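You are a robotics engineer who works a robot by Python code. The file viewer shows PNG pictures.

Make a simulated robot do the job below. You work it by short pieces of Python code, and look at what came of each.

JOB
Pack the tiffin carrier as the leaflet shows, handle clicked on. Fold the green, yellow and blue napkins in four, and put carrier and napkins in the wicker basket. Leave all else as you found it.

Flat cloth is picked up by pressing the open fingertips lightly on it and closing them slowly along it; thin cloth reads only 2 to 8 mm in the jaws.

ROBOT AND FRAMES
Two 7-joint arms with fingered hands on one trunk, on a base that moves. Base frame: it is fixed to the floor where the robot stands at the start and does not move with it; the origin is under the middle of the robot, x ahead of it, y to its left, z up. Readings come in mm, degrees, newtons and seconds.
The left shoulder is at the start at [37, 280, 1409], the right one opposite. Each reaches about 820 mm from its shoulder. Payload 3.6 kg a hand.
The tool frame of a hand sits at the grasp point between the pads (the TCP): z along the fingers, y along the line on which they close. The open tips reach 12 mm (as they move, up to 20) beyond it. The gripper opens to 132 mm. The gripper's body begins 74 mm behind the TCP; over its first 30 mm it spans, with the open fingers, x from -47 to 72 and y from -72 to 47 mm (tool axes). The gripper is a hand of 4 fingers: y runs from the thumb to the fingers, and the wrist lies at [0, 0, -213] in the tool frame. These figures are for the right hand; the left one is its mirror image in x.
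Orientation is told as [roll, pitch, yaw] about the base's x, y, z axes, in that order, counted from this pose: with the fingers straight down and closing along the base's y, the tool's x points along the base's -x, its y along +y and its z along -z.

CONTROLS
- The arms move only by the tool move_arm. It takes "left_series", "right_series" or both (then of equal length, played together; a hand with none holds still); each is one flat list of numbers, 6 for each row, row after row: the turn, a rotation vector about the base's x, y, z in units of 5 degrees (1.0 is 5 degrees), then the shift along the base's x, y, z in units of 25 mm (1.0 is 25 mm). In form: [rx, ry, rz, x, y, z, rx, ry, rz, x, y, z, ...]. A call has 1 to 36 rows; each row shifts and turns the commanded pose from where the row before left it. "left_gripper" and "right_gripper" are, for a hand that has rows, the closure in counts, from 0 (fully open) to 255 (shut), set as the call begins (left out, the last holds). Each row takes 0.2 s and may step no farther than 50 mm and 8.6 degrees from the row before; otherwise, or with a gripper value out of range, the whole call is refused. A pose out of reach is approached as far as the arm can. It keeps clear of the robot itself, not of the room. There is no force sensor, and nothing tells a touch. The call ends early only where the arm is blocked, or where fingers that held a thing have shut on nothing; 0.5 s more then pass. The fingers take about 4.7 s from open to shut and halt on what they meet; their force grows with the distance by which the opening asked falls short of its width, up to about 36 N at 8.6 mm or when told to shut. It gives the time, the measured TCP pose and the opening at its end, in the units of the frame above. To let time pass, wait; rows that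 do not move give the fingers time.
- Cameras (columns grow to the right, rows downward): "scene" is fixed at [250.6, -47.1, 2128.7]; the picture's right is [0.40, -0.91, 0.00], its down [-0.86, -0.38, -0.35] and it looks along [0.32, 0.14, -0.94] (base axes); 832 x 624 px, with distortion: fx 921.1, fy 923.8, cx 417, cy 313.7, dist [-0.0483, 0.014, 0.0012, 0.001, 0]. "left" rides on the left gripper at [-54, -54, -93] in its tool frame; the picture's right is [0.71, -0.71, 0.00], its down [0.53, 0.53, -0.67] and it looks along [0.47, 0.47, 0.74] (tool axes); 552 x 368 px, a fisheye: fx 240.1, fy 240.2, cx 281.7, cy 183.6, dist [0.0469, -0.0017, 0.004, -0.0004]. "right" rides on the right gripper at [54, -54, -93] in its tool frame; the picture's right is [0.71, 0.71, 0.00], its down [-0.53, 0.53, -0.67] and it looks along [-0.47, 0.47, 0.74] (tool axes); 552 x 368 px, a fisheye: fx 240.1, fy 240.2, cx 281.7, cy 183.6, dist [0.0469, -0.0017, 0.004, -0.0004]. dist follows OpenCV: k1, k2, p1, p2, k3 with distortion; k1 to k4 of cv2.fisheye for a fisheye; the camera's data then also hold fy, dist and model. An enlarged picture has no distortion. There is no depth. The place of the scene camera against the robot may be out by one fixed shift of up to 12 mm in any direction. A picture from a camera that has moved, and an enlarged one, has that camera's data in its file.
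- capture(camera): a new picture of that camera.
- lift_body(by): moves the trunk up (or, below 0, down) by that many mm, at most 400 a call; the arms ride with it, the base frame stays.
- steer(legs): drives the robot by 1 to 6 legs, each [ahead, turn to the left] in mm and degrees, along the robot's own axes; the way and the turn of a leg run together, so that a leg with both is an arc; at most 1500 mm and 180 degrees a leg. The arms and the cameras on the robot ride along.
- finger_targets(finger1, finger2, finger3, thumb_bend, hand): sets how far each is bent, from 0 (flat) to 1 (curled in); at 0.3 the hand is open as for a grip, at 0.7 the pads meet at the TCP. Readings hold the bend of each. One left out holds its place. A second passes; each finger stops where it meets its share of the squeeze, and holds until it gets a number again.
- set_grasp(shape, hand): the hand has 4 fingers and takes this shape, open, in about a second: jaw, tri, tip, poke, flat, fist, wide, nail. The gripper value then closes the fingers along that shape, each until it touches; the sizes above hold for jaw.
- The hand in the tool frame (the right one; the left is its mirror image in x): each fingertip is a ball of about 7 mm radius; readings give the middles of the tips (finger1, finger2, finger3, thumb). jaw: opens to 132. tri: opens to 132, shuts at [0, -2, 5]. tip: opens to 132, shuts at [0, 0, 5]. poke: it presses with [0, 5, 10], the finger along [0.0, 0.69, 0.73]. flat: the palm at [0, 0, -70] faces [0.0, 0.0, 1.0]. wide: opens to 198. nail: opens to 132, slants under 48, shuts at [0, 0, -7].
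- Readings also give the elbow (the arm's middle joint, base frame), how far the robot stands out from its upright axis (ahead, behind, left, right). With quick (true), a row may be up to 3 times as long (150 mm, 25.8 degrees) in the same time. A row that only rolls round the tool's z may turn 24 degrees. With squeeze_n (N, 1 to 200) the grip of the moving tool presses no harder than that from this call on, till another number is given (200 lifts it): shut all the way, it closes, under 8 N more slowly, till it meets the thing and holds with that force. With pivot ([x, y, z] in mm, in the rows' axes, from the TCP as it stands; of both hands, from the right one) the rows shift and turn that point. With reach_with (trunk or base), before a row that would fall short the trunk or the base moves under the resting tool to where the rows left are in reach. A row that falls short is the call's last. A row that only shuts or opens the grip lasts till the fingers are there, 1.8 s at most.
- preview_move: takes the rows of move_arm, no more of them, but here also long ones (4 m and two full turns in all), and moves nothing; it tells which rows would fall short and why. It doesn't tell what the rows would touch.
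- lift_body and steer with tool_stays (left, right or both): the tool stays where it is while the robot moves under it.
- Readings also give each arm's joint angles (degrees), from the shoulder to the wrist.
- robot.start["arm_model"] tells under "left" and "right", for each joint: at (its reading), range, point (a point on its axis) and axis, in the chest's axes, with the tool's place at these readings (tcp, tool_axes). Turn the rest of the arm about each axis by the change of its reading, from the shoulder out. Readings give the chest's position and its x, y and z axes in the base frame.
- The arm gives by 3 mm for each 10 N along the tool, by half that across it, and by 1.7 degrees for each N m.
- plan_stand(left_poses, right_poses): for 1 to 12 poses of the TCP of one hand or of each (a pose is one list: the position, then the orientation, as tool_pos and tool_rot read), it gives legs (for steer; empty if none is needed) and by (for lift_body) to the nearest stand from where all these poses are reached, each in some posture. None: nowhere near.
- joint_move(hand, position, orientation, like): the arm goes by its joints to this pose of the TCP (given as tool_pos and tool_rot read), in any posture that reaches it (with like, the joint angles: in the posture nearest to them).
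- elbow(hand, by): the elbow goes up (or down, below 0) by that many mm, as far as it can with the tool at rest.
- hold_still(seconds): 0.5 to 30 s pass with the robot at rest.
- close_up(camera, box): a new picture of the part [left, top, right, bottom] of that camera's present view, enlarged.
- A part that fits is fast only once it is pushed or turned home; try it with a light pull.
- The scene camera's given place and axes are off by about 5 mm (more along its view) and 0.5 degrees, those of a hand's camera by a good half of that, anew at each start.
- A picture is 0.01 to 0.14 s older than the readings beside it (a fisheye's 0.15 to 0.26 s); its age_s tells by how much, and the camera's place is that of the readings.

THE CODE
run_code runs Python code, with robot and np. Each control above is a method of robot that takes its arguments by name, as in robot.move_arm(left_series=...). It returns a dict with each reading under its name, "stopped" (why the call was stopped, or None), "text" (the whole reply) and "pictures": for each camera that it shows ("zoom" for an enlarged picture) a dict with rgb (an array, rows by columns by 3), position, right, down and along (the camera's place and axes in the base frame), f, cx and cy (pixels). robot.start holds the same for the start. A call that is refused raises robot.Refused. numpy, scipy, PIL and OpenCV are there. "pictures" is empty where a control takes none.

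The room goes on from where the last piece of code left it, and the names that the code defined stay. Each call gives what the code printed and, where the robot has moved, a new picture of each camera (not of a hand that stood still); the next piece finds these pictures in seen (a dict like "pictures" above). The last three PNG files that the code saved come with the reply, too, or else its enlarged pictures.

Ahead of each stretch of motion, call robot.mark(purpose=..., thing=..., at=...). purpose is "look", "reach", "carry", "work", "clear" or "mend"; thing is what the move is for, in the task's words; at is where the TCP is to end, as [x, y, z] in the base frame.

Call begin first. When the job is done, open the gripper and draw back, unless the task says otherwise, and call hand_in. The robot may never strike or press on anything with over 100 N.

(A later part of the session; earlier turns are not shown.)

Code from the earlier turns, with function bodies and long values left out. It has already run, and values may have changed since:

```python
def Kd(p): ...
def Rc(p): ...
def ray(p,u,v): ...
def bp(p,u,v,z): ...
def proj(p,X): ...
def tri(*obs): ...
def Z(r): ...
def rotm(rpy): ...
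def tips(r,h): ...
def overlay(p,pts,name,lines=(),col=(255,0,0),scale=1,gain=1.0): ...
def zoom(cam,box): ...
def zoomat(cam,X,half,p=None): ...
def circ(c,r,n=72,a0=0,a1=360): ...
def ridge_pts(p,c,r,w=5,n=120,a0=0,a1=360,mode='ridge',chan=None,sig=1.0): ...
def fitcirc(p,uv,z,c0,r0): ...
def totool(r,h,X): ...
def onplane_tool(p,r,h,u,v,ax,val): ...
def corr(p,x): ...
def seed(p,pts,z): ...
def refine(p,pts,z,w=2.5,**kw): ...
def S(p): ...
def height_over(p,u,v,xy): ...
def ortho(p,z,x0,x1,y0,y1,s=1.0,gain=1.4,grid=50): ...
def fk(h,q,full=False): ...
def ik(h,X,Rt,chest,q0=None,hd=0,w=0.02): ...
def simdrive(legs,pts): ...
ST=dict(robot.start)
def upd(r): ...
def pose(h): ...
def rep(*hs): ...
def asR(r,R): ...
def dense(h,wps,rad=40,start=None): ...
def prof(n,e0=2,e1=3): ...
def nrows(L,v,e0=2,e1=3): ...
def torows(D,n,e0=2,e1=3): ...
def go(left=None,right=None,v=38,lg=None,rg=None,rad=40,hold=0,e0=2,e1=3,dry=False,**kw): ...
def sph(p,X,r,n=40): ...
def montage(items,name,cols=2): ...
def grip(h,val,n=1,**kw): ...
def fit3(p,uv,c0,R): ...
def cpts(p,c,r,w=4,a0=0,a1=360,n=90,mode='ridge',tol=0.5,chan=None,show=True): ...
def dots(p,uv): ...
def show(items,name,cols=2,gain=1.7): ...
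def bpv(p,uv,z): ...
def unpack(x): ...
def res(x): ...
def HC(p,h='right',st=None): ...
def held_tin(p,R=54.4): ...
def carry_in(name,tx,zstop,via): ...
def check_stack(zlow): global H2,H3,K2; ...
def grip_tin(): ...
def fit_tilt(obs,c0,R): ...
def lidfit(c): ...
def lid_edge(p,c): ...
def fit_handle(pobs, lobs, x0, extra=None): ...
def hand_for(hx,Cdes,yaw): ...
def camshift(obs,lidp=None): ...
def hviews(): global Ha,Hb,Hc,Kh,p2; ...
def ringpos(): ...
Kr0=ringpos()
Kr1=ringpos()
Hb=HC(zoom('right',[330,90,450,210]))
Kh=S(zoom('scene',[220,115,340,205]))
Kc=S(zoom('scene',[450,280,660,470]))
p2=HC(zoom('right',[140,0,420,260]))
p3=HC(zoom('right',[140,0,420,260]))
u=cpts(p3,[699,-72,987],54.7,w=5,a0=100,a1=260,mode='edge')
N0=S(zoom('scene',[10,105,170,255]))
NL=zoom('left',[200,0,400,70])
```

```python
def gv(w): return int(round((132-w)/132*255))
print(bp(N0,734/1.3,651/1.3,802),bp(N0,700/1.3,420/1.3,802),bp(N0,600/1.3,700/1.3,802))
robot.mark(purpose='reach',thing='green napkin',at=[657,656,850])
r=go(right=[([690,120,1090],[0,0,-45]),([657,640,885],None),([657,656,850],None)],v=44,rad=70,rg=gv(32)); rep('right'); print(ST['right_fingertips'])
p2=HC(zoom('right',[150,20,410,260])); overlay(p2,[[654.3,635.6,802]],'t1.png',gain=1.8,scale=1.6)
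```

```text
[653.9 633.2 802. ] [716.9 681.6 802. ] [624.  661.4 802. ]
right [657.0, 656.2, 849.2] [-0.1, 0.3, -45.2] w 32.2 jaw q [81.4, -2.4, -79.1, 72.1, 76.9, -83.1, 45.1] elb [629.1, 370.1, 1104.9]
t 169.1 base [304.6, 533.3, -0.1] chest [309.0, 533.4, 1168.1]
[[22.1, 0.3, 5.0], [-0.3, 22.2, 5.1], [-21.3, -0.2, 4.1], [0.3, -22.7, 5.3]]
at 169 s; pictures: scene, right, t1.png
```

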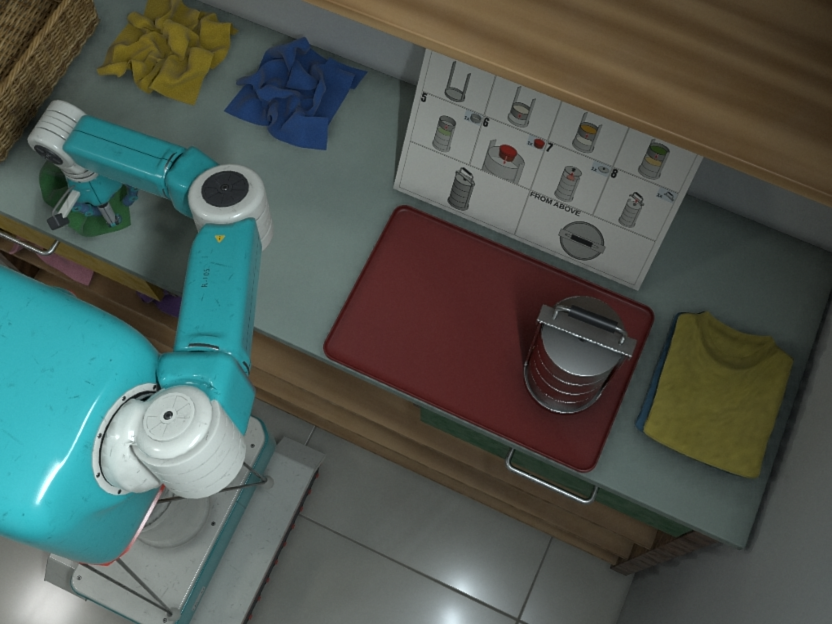

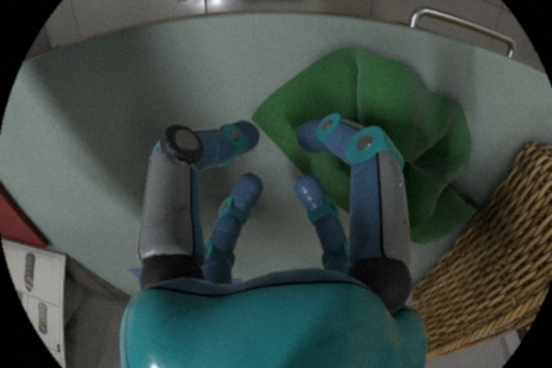

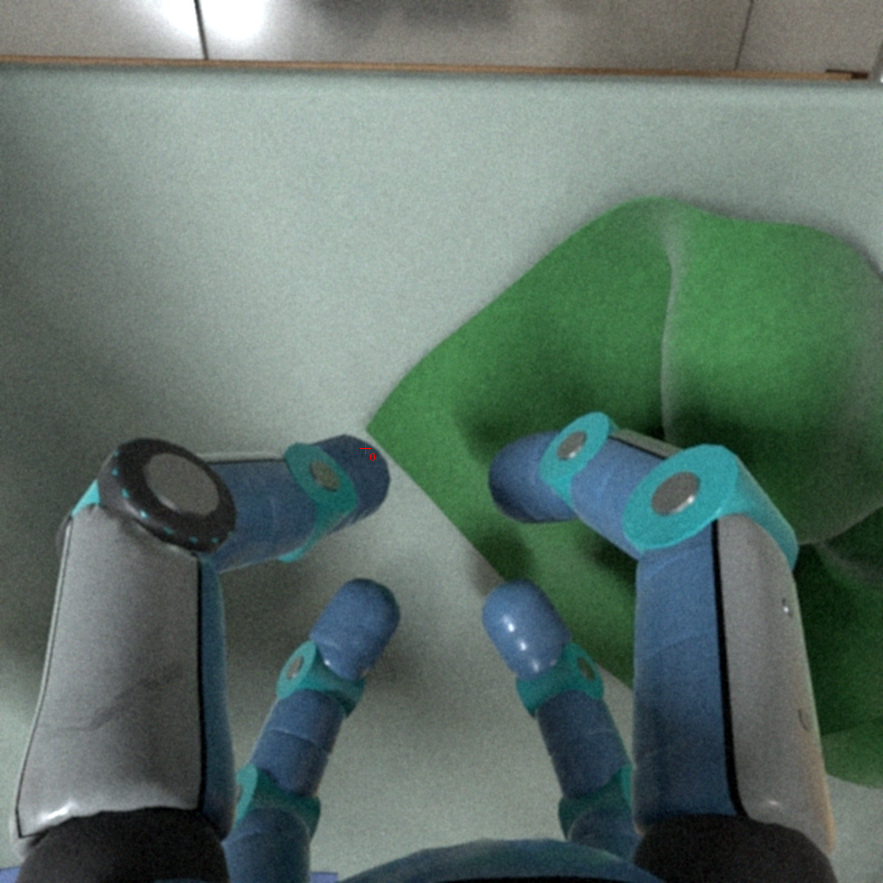

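```python
s=1/1.6
for z in (794,798,802): print(z,'corner',bp(p2,366*s,429*s,z),'scene',bp(N0,734/1.3,651/1.3,z),'edge',bp(p2,440*s,72*s,z),bp(p2,860*s,81*s,z),'scene edge',bp(N0,400/1.3,738/1.3,z),bp(N0,10/1.3,572/1.3,z),'fold',bp(p2,655*s,197*s,z))
print(tri((p2,366*s,429*s),(N0,734/1.3,651/1.3)))
Kf=S(zoom('scene',[35,150,165,250])); overlay(Kf,tips(ST,'right'),'t1.png',gain=1.8)
Kc=S(zoom('scene',[490,280,670,425])); overlay(Kc,[],'t2.png',gain=1.8)
```

```text
794 corner [653.3 635.  794. ] scene [656.3 637.3 794. ] edge [584.1 654.8 794. ] [585.8 731.1 794. ] scene edge [591.5 713.7 794. ] [591.3 850.  794. ] fold [603.6 697.7 794. ]
798 corner [651.3 635.6 798. ] scene [655.1 635.2 798. ] edge [584.  654.8 798. ] [585.6 729.1 798. ] scene edge [590.5 711.4 798. ] [590.3 847.3 798. ] fold [602.9 696.6 798. ]
802 corner [649.3 636.2 802. ] scene [653.9 633.2 802. ] edge [583.9 654.9 802. ] [585.5 727.1 802. ] scene edge [589.5 709.1 802. ] [589.3 844.6 802. ] fold [602.3 695.5 802. ]
(array([654.1, 635.6, 795.8]), [1.6, 1.6])
at 169 s; pictures: t1.png, t2.png
```

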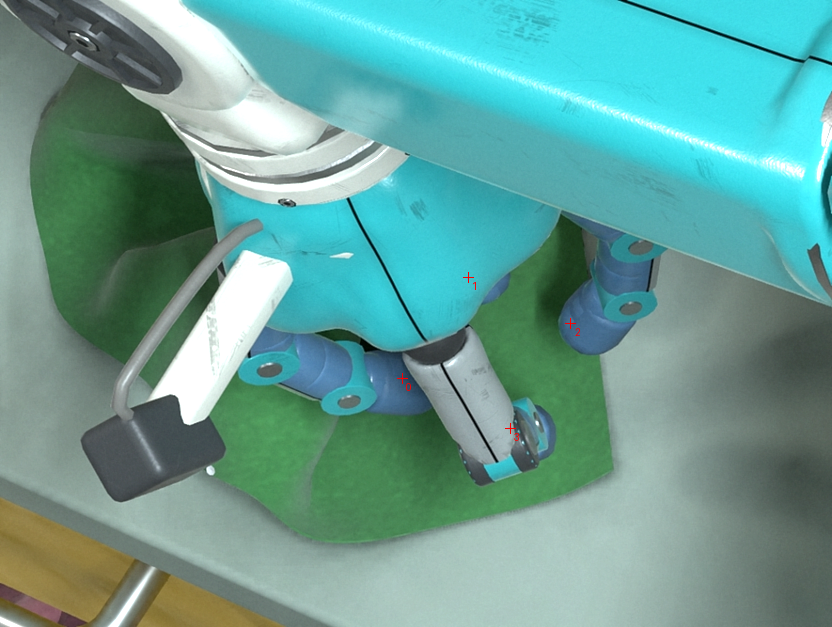

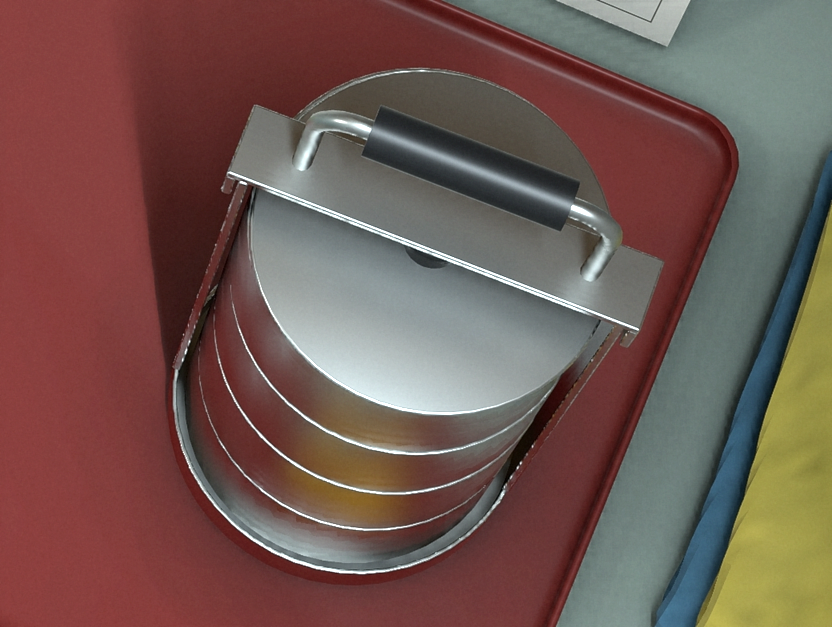

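```python
robot.mark(purpose='reach',thing='green napkin',at=[652.5,655,815])
r=go(right=[([652.5,655,815],[0,0,-45])],v=10,e0=1,e1=3); rep('right'); print(ST['right_fingertips'])
pa=HC(zoom('right',[190,90,370,270]))
r=grip('right',255,squeeze_n=15); rep('right'); print(ST['right_fingertips'])
pb=HC(zoom('right',[190,90,370,270])); show([(pa,[]),(pb,[])],'t1.png',gain=2)
```

```text
right [653.1, 654.4, 815.7] [0.1, -0.1, -44.9] w 32.2 jaw q [78.2, -3.8, -82.0, 70.2, 74.1, -80.4, 44.6] elb [622.1, 372.0, 1086.0]
t 170.6 base [304.6, 533.3, -0.1] chest [309.0, 533.3, 1168.1]
[[22.1, 0.3, 5.0], [-0.3, 22.2, 5.1], [-21.3, -0.2, 4.1], [0.3, -22.7, 5.3]]
right [652.5, 654.5, 818.8] [0.2, -0.1, -44.9] w 0.0 jaw q [78.5, -3.6, -81.7, 70.6, 74.2, -80.7, 44.8] elb [623.0, 372.0, 1087.9]
t 172.3 base [304.6, 533.3, -0.1] chest [308.3, 532.8, 1168.3]
[[7.9, 0.4, 9.6], [0.1, 8.0, 9.8], [-7.4, -0.3, 10.2], [0.1, -7.7, 7.9]]
at 172 s; pictures: scene, right, t1.png
```

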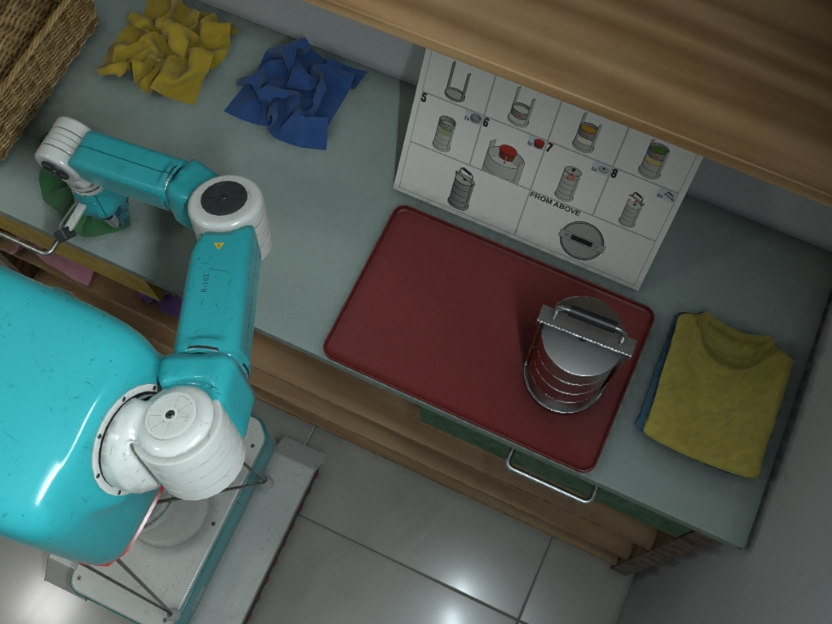

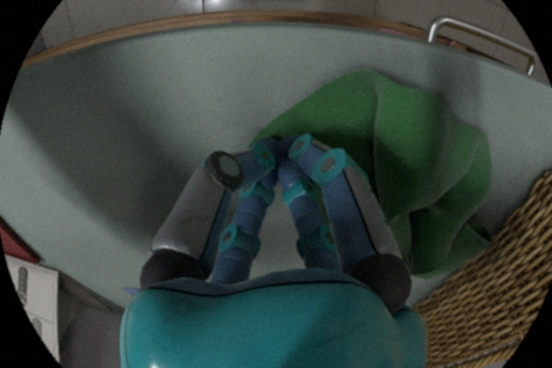

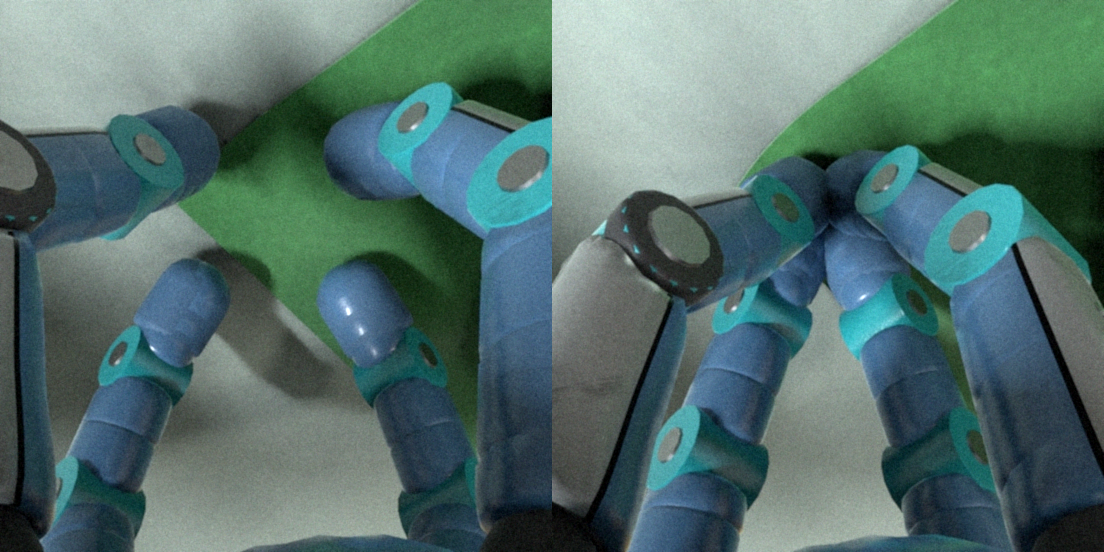

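```python
robot.mark(purpose='mend',thing='green napkin',at=[652,663,811])
r=go(right=[([652.5,656,834],[0,0,-30]),([652,663,834],[0,0,-3])],v=26,rg=gv(34),e0=0,e1=1,hold=1); rep('right')
pa=HC(zoom('right',[190,70,370,250]))
overlay(pa,[t*[1,1,0]+[0,0,802] for t in tips(ST,'right')]+[[650.5,635.8,802]],'t1.png',gain=2,scale=1.4)
```

```text
right [652.6, 663.0, 830.5] [-0.1, 0.0, -3.1] w 34.3 jaw q [81.4, -4.6, -82.2, 69.3, 77.2, -80.2, 3.1] elb [622.9, 380.9, 1101.0]
t 174.7 base [304.6, 533.3, -0.1] chest [308.7, 533.2, 1168.0]
at 175 s; pictures: scene, right, t1.png
```

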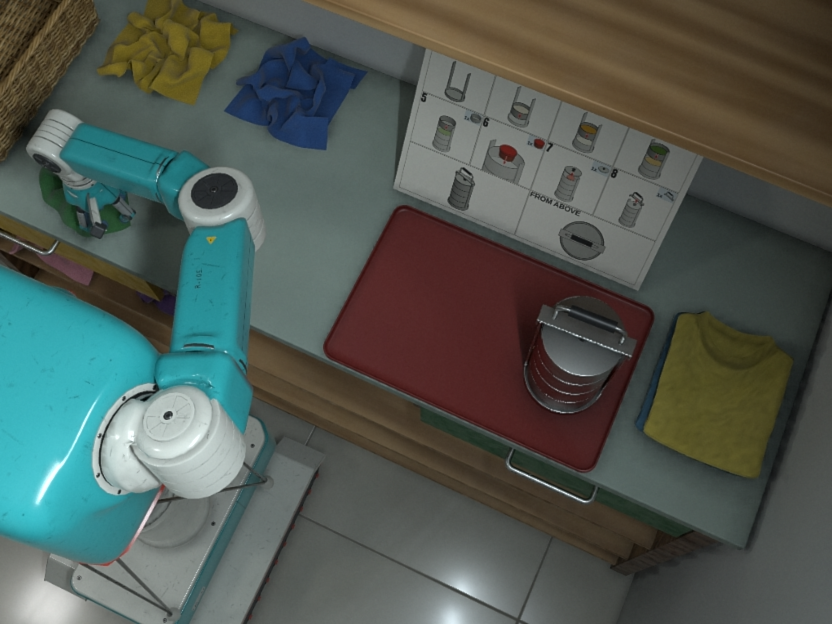

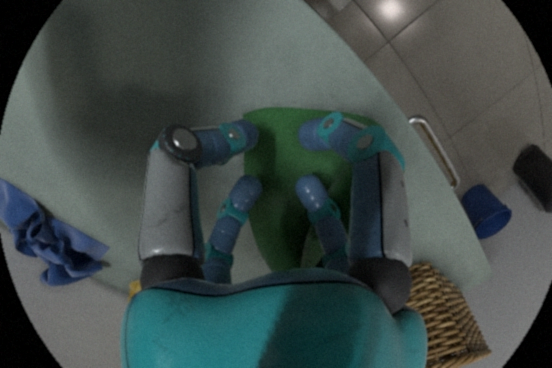

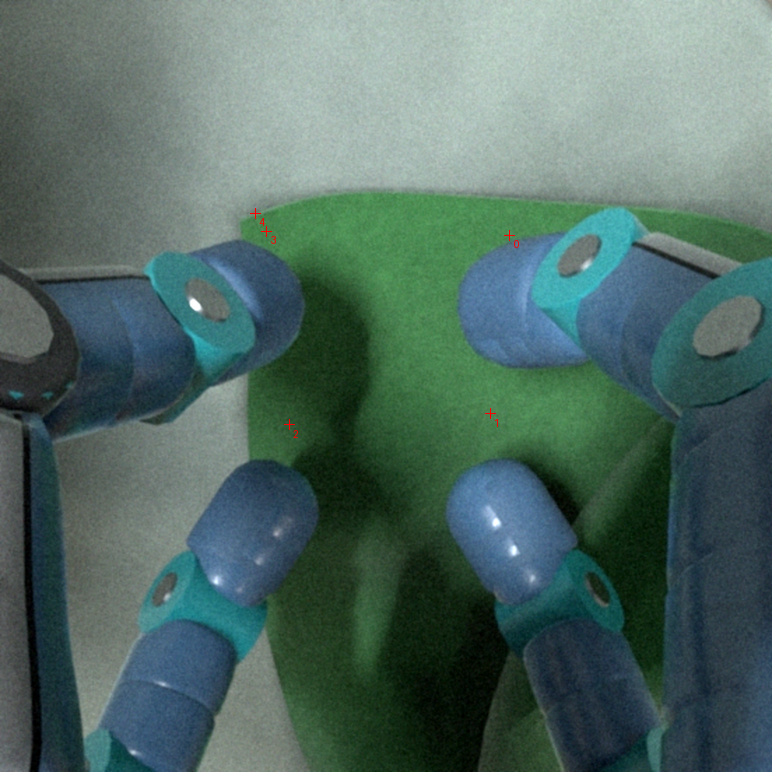

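```python
LAST={}
_go=go
def go(left=None,right=None,cmd=(),**kw):
    """cmd: hands whose path starts from the last commanded pose (after a press)"""
    sv={}
    for h in ('left','right'):
        if h in cmd and h in LAST:
            sv[h]=ST[h+'_tool_pos']; ST[h+'_tool_pos']=list(LAST[h])
    try: r=_go(left=left,right=right,**kw)
    finally:
        if kw.get('dry'):
            for h in sv: ST[h+'_tool_pos']=sv[h]
    if not kw.get('dry'):
        for h,w in (('left',left),('right',right)):
            if w is not None:
                pp_=[x for x,_ in w if x is not None]
                LAST[h]=np.array(ST[h+'_tool_pos'] if (r['stopped'] or not pp_) else pp_[-1],float)
    return r
robot.mark(purpose='reach',thing='green napkin',at=[652.5,662.5,811])
r=go(right=[([652.5,662.5,811],[0,0,-3])],v=8,e0=0,e1=2); rep('right'); print(ST['right_fingertips'])
pa=HC(zoom('right',[190,90,370,270]))
r=grip('right',255,squeeze_n=15); rep('right'); print(ST['right_fingertips'])
pb=HC(zoom('right',[190,90,370,270])); Kf=S(zoom('scene',[35,150,165,250])); show([(pa,[]),(pb,[])],'t1.png',gain=2); overlay(Kf,[],'t2.png',gain=2)
```

```text
right [652.1, 662.6, 814.0] [0.1, 0.0, -3.2] w 34.8 jaw q [80.6, -5.3, -84.5, 67.6, 77.4, -77.8, 2.6] elb [620.0, 381.9, 1095.1]
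t 175.6 base [304.6, 533.3, -0.1] chest [308.6, 533.1, 1168.7]
[[23.4, -0.3, 4.7], [0.7, 22.6, 4.3], [-24.6, 0.5, 5.3], [-0.3, -24.4, 4.9]]
right [652.9, 662.2, 813.0] [0.0, -0.2, -3.3] w 8.9 jaw q [80.6, -5.3, -84.6, 67.4, 77.2, -77.7, 2.7] elb [620.1, 382.9, 1094.9]
t 177.7 base [304.6, 533.3, -0.1] chest [308.8, 533.1, 1168.6]
[[6.3, 0.1, 0.0], [-0.5, 5.1, 3.7], [-5.5, 0.2, 4.0], [0.6, -8.1, 3.3]]
at 178 s; pictures: scene, right, t1.png, t2.png
```

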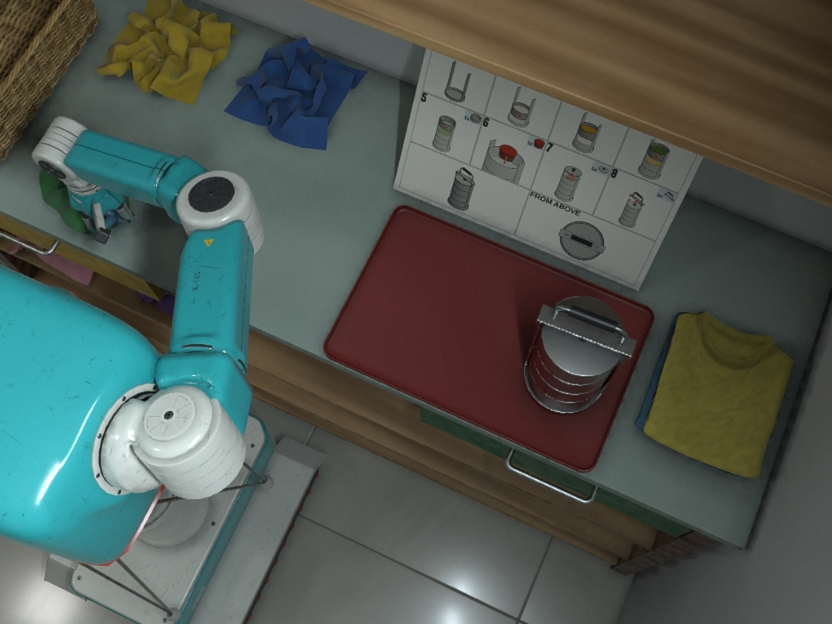

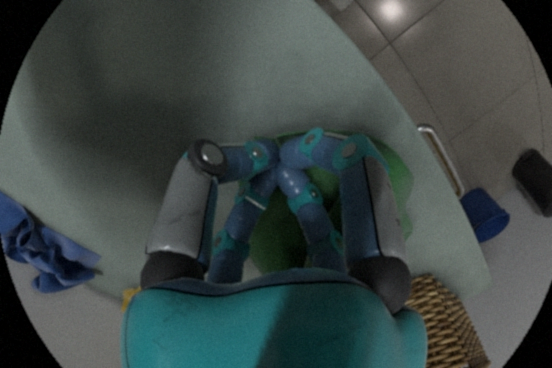

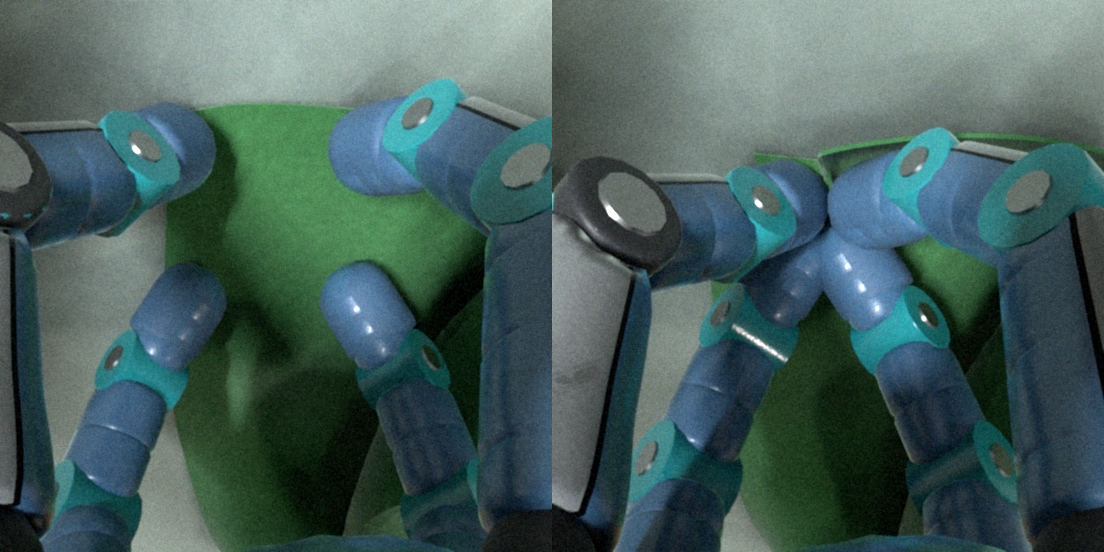

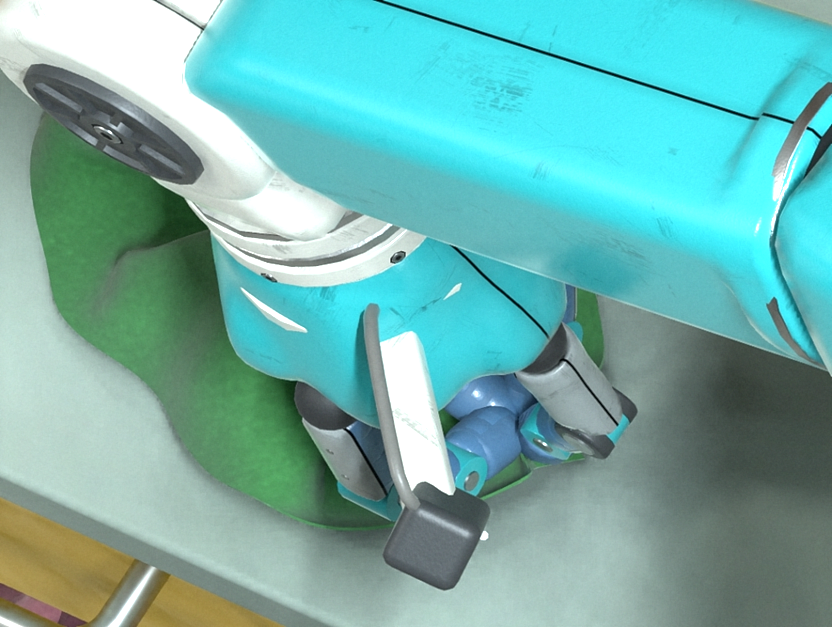

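```python
robot.mark(purpose='work',thing='green napkin',at=[650,500,1200])
r=go(right=[([652,655,880],None),([650,500,1200],[0,0,0])],left=[([700,810,1070],[0,0,45])],v=34,rad=50,cmd=('right',),lg=gv(50)); rep()
r=upd(robot.hold_still(seconds=0.6))
Kf=S(zoom('scene',[0,20,330,290])); overlay(Kf,[],'t2.png',gain=1.8)
pl=zoom('left',[330,0,552,260]); overlay(pl,[],'t1.png',gain=2,scale=1.7)
```

```text
STOPPED: stopped in row 6 (right hand): the held thing left the tool; the commanded pose is now the measured one
left [664.0, 823.8, 1074.9] [0.0, 0.0, 16.7] w 61.0 jaw q [72.4, 76.7, -46.7, 124.1, -74.7, 101.9, -7.4] elb [522.9, 1067.9, 1222.1]
right [651.4, 617.2, 956.2] [0.0, 0.1, -2.0] w 0.0 jaw q [90.3, 9.1, -72.6, 88.4, 86.6, -90.5, 8.3] elb [653.0, 328.1, 1171.1]
t 179.2 base [304.6, 533.3, -0.1] chest [309.3, 532.7, 1168.7]
at 180 s; pictures: scene, right, left, t2.png, t1.png
```

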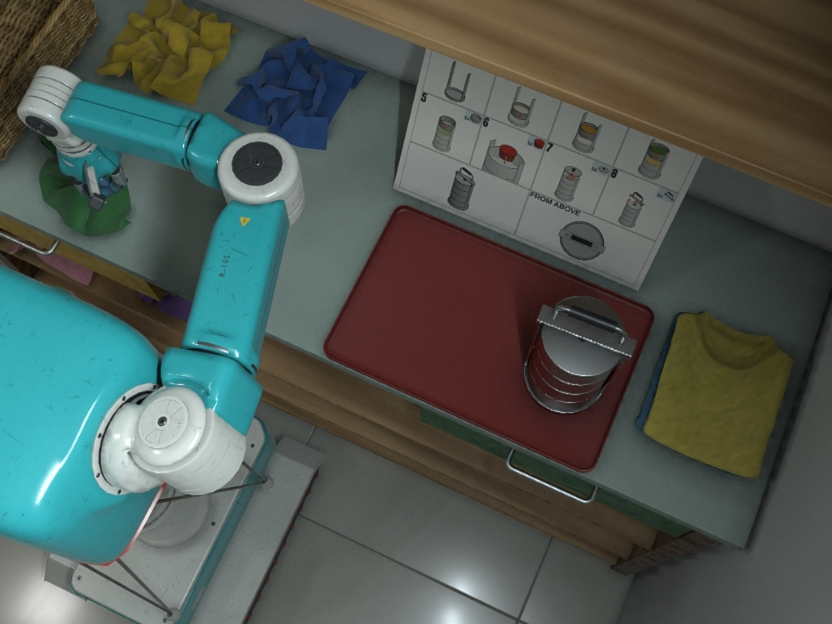

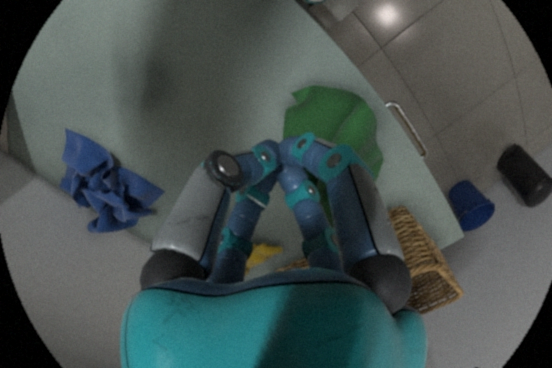

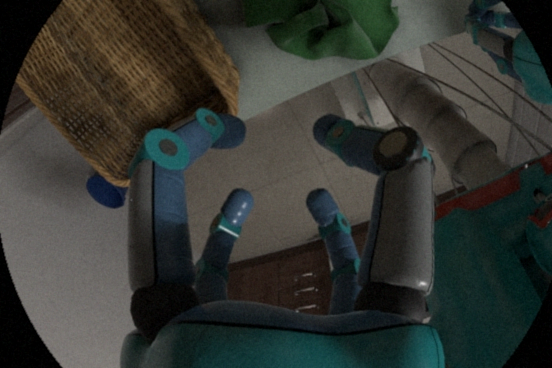

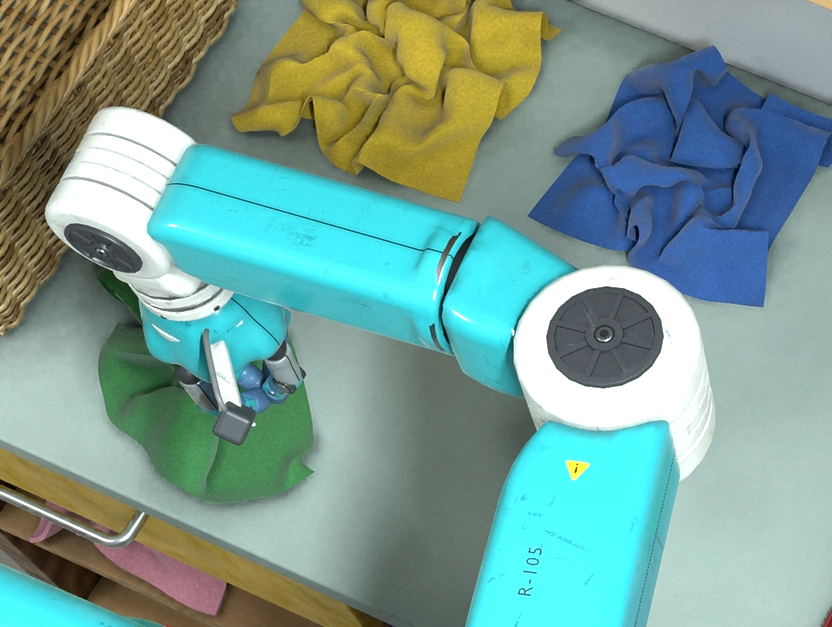

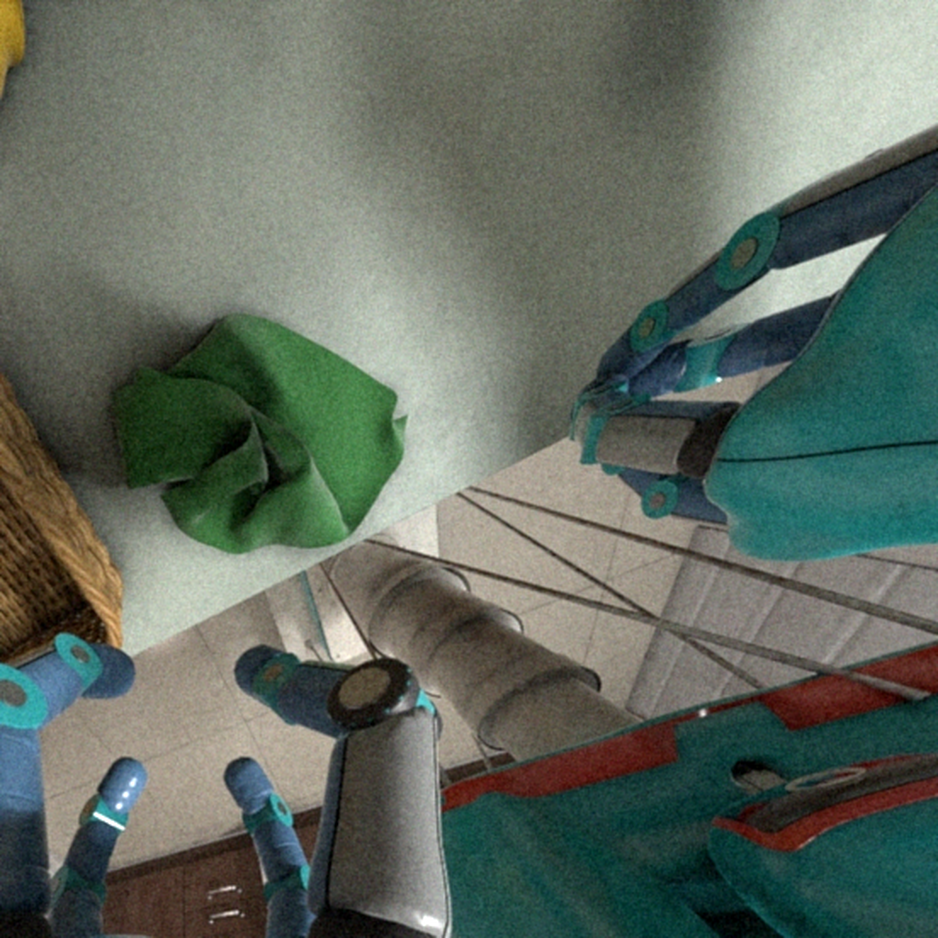

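```python
robot.mark(purpose='mend',thing='green napkin',at=[652,672,850])
r=upd(robot.set_grasp(shape='tip',hand='right')); print(ST['right_fingertips'],ST['right_bend'],ST['right_grip_width'])
N0=S(zoom('scene',[70,180,160,248])); overlay(N0,[],'t1.png',gain=2)
pa=HC(zoom('right',[260,60,400,200])); overlay(pa,[],'t2.png',gain=2,scale=1.5)
```

```text
[[91.8, -0.6, -6.2], [1.0, 69.7, 7.4], [-91.5, -0.6, -3.6], [0.7, -67.2, 7.1]] [0.11, 0.32, 0.11, 0.33] 124.6
at 181 s; pictures: scene, right, t1.png, t2.png
```

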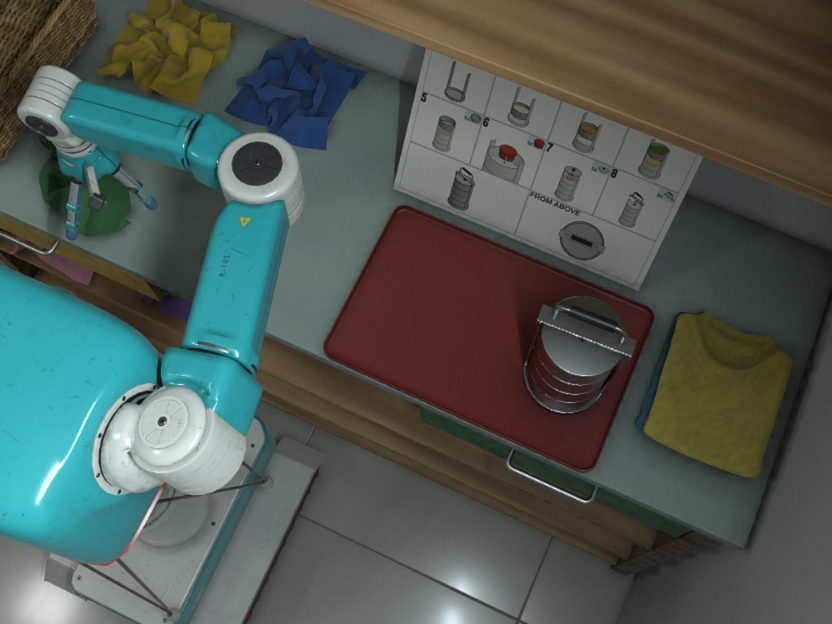

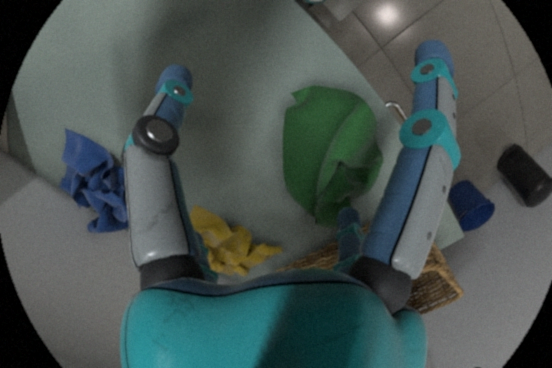

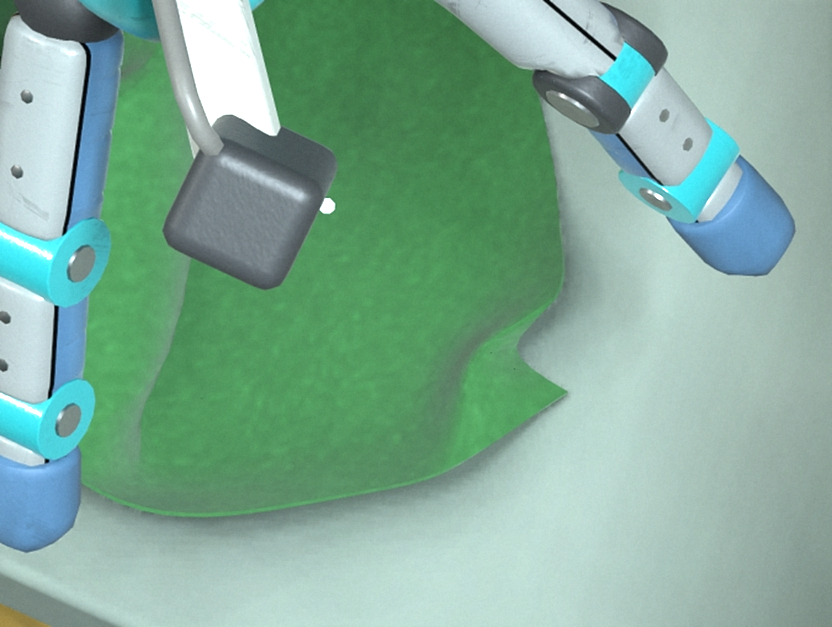

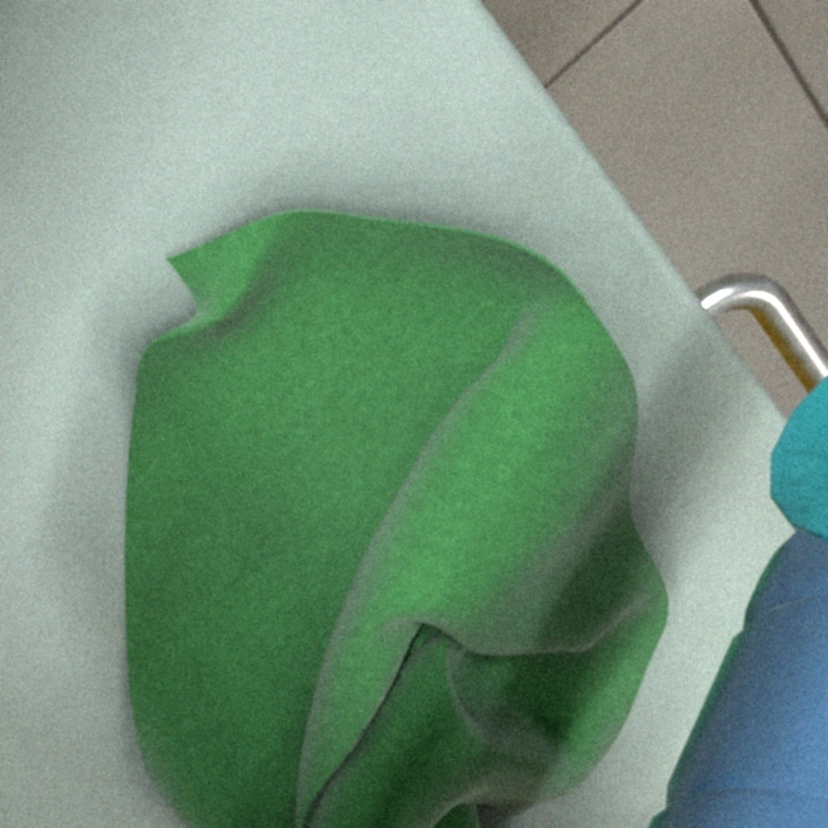

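```python
print(bp(N0,567,393,802),bp(pa,168/1.5,259/1.5,802))
robot.mark(purpose='mend',thing='green napkin',at=[650,671,811])
r=go(right=[([650,671,850],[0,0,-3]),([650,671,826],None)],v=12,rad=20,rg=gv(46),e0=0,e1=2); rep('right'); print(ST['right_fingertips'])
pa=HC(zoom('right',[180,60,380,260]))
overlay(pa,[t*[1,1,0]+[0,0,802] for t in tips(ST,'right')[[1,3]]],'t1.png',gain=2,scale=1.4)
```

```text
[657.2 634.3 802. ] [656.5 635.8 802. ]
right [649.9, 671.1, 838.3] [0.1, -0.1, -2.7] w 45.4 tip q [82.3, -5.7, -81.4, 68.3, 77.6, -80.8, 2.8] elb [620.9, 386.9, 1104.9]
t 183.9 base [304.6, 533.3, -0.1] chest [309.2, 533.0, 1168.7]
[[92.2, -0.4, -5.9], [0.2, 29.4, 4.2], [-95.8, -0.1, -9.8], [1.2, -29.8, 4.0]]
at 184 s; pictures: scene, right, t1.png
```

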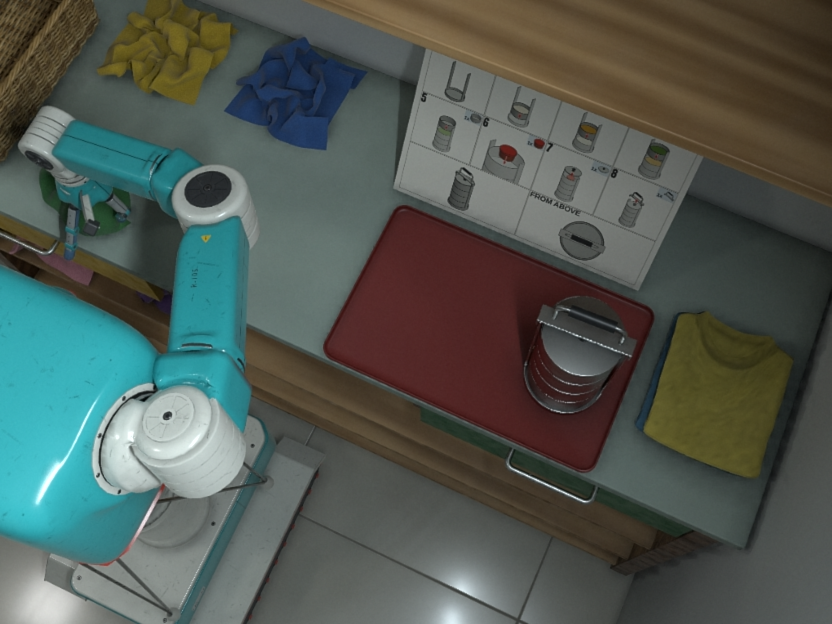

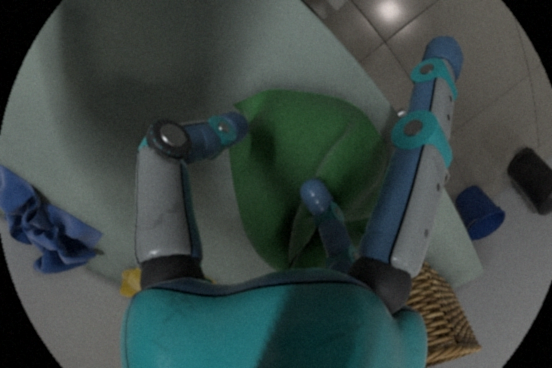

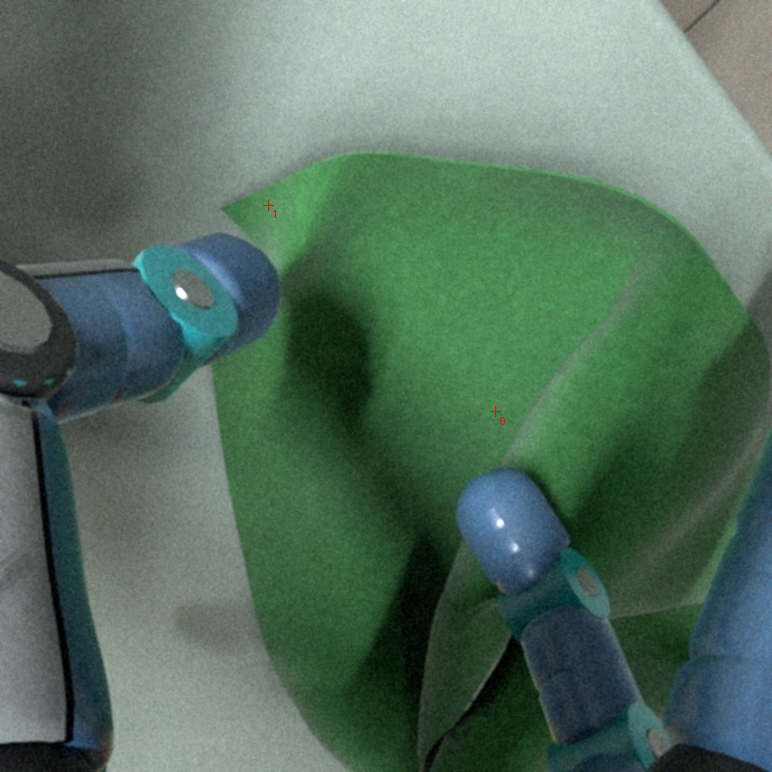

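```python
print(r['text']); print(LAST)
print(robot.preview_move(right_series=[0,0,0,0,0,-1.1])['text'])
```

```text
time: 183.9
left_tool_pos: [663.7, 824.3, 1074.8]
left_tool_rot: [0.0, 0.0, 16.6]
left_grip_width: 49.4
left_shape: jaw
left_bend: [0.55, 0.55, 0.55, 0.55]
left_fingertips: [[-31.9, -0.3, 5.5], [-0.4, 32.0, 5.3], [31.3, -1.0, 4.9], [0.4, -31.9, 4.3]]
left_joint angles: [72.4, 76.8, -46.7, 124.2, -74.7, 101.9, -7.5]
left_elbow: [522.0, 1068.1, 1222.1]
right_tool_pos: [649.9, 671.1, 838.3]
right_tool_rot: [0.1, -0.1, -2.7]
right_grip_width: 45.4
right_shape: tip
right_bend: [0.08, 0.56, 0.05, 0.56]
right_fingertips: [[92.2, -0.4, -5.9], [0.2, 29.4, 4.2], [-95.8, -0.1, -9.8], [1.2, -29.8, 4.0]]
right_joint angles: [82.3, -5.7, -81.4, 68.3, 77.6, -80.8, 2.8]
right_elbow: [620.9, 386.9, 1104.9]
right hand out of reach, approached as far as the arm can: row 12 (row 12: the arm would meet the robot's body; short by 8.0 mm and 0.0 degrees)
right joints allow a turn about the tool's z of: [120.0, 0.0]
trunk travel left (down, up): [-446.0, 230.0]
robot x, y, heading: [304.6, 533.3, -0.1]
stands out: [460.0, 260.0, 600.0, 360.0]
chest position: [309.2, 533.0, 1168.7]
chest axes: [[0.9997, 0.0003, -0.0229], [-0.0003, 1.0, 0.0], [0.0229, 0.0, 0.9997]]
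{'right': array([650., 671., 826.]), 'left': array([ 664. ,  823.8, 1074.9])}
right hand would fall short: row 1 (row 1: the arm would meet the robot's body; short by 27.0 mm and 0.0 degrees; the last pose is in reach with the trunk moved by -50.0 mm; with reach_with the robot looks for a place from which the rows are in reach)
right fingertips at the last pose, as now bent (base frame): [[557.0, 676.0, 817.0], [652.0, 700.0, 806.0], [746.0, 666.0, 821.0], [648.0, 641.0, 806.0]]
at 184 s; pictures: scene
```

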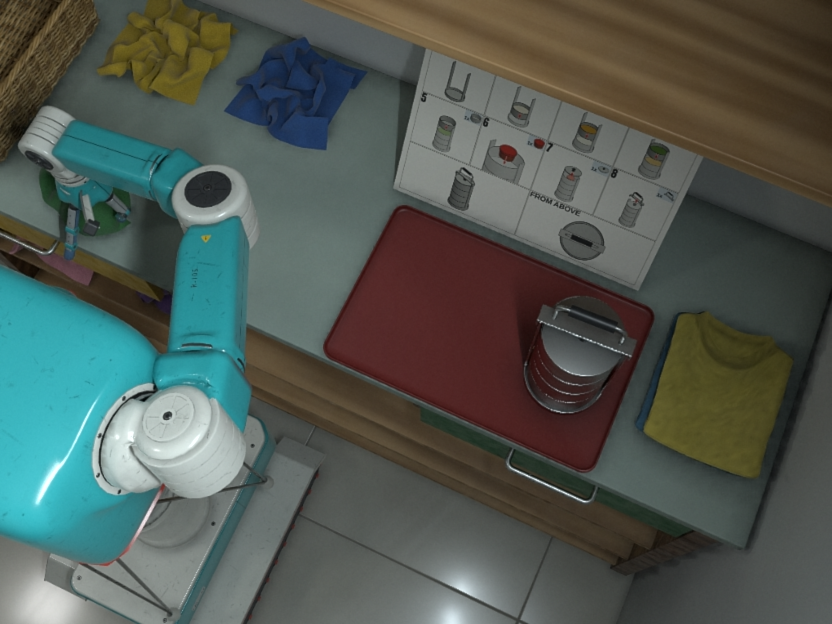

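```python
def upd(r):
    for k,v in r.items():
        if k!='pictures': ST[k]=v
    if r.get('stopped'): print('STOPPED:',r['stopped'])
    for l in r.get('text','').split('\n'):
        if 'out of reach' in l or 'short by' in l: print('!!',l)
    return r
r=upd(robot.lift_body(by=-70,tool_stays='both')); rep()
r=go(right=[([650.5,670,811.5],[0,0,-3])],v=9,e0=1,e1=2); rep('right'); print(ST['right_fingertips'])
pa=HC(zoom('right',[190,90,370,270]))
r=grip('right',255,squeeze_n=25); rep('right'); print(ST['right_fingertips'])
pb=HC(zoom('right',[190,90,370,270])); Kf=S(zoom('scene',[35,150,165,250])); show([(pa,[]),(pb,[])],'t1.png',gain=2); overlay(Kf,[],'t2.png',gain=2)
```

```text
left [663.6, 824.3, 1075.3] [-0.1, 0.0, 16.6] w 49.4 jaw q [82.1, 76.9, -42.8, 119.2, -66.3, 109.8, -6.5] elb [532.9, 1059.1, 1181.1]
right [650.4, 671.1, 838.9] [0.1, -0.1, -3.1] w 45.4 tip q [90.2, -2.0, -75.8, 74.7, 82.4, -86.6, 6.7] elb [638.0, 382.1, 1073.9]
t 185.7 base [304.6, 533.3, -0.1] chest [314.7, 533.1, 1099.6]
right [649.6, 670.6, 813.7] [0.2, -0.1, -3.1] w 46.8 tip q [87.7, -2.8, -77.9, 73.6, 80.4, -84.5, 6.1] elb [635.1, 382.0, 1058.9]
t 187.2 base [304.6, 533.3, -0.1] chest [314.4, 533.0, 1099.6]
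[[92.2, -0.4, -5.9], [0.2, 29.4, 4.2], [-95.8, -0.1, -9.8], [1.2, -29.8, 4.0]]
right [649.1, 670.7, 813.4] [0.2, -0.1, -3.1] w 1.4 tip q [87.7, -2.9, -77.9, 73.7, 80.4, -84.5, 6.2] elb [634.9, 382.9, 1058.9]
t 190.1 base [304.6, 533.3, -0.1] chest [314.4, 533.1, 1099.5]
[[88.0, -0.1, -2.6], [-0.8, 9.5, 5.1], [-89.4, -0.3, -4.3], [0.5, -2.5, 5.0]]
at 190 s; pictures: scene, right, t1.png, t2.png
```

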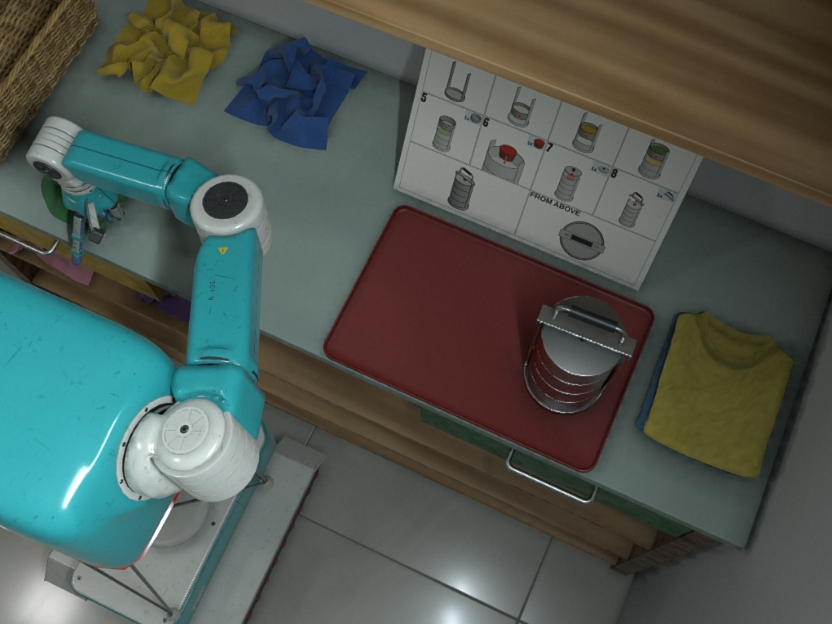

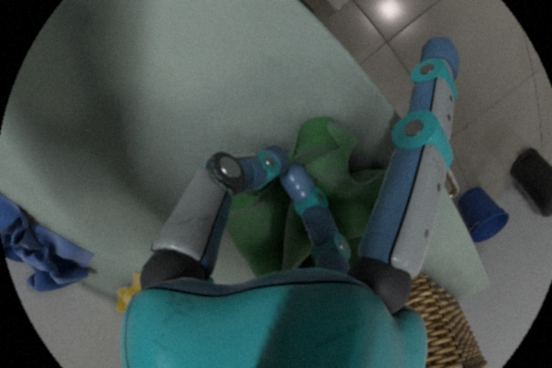

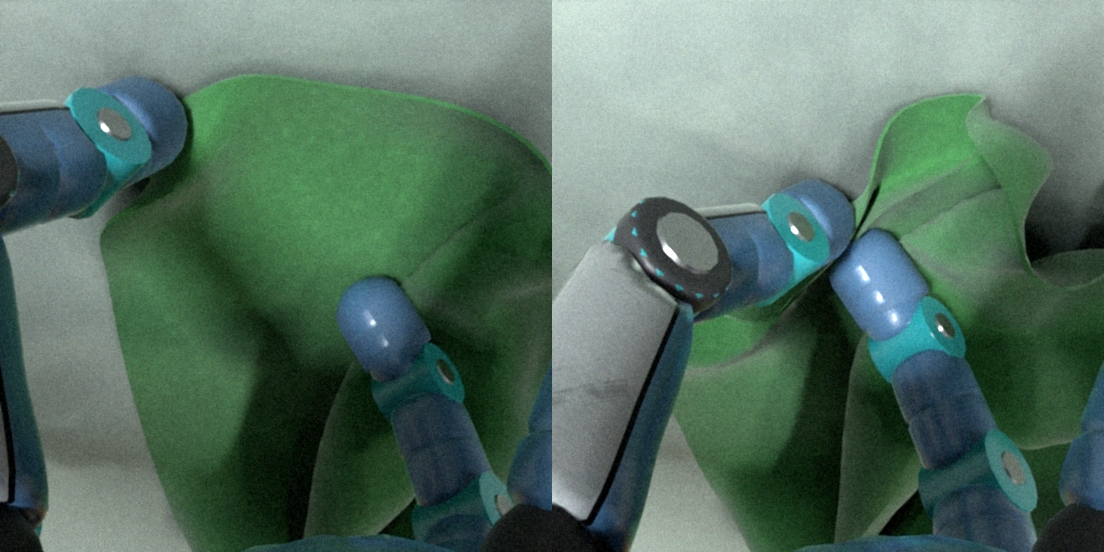

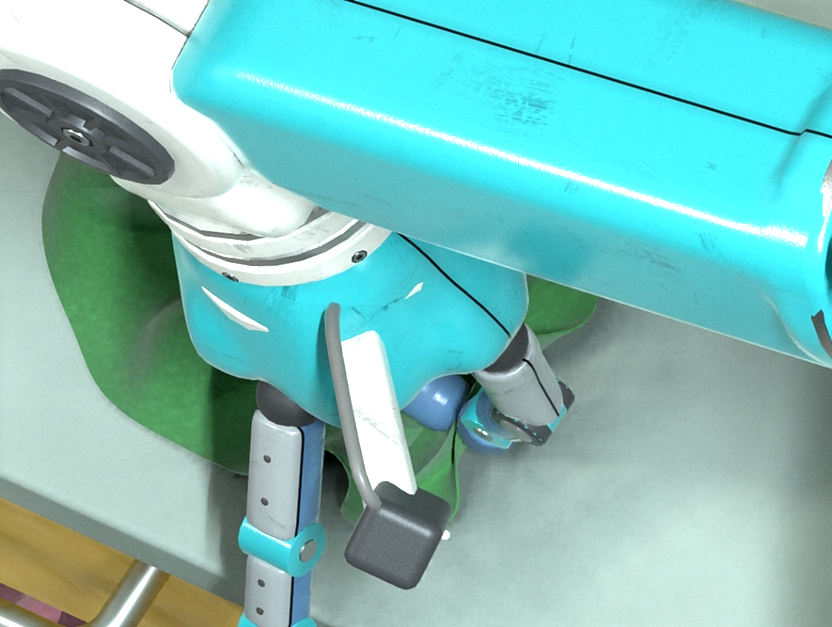

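```python
robot.mark(purpose='work',thing='green napkin',at=[650,630,930])
r=go(right=[([650,666,850],None),([650,630,930],None)],v=20,rad=20,cmd=('right',),e0=3,e1=1); rep('right'); print(ST['right_fingertips'])
pb=HC(zoom('right',[160,40,420,270])); pl=zoom('left',[300,0,552,160]); show([(pb,[]),(pl,[])],'t1.png',gain=2)
```

```text
right [649.7, 630.4, 930.1] [0.1, -0.2, -3.0] w 1.4 tip q [94.8, 7.7, -67.1, 87.1, 88.4, -95.6, 10.4] elb [656.0, 342.1, 1117.0]
t 192.4 base [304.6, 533.3, -0.1] chest [314.6, 533.1, 1099.5]
[[74.6, 0.0, 4.3], [-0.8, 9.5, 5.1], [-75.6, 1.3, 3.3], [0.5, -2.5, 5.0]]
at 193 s; pictures: scene, right, t1.png
```

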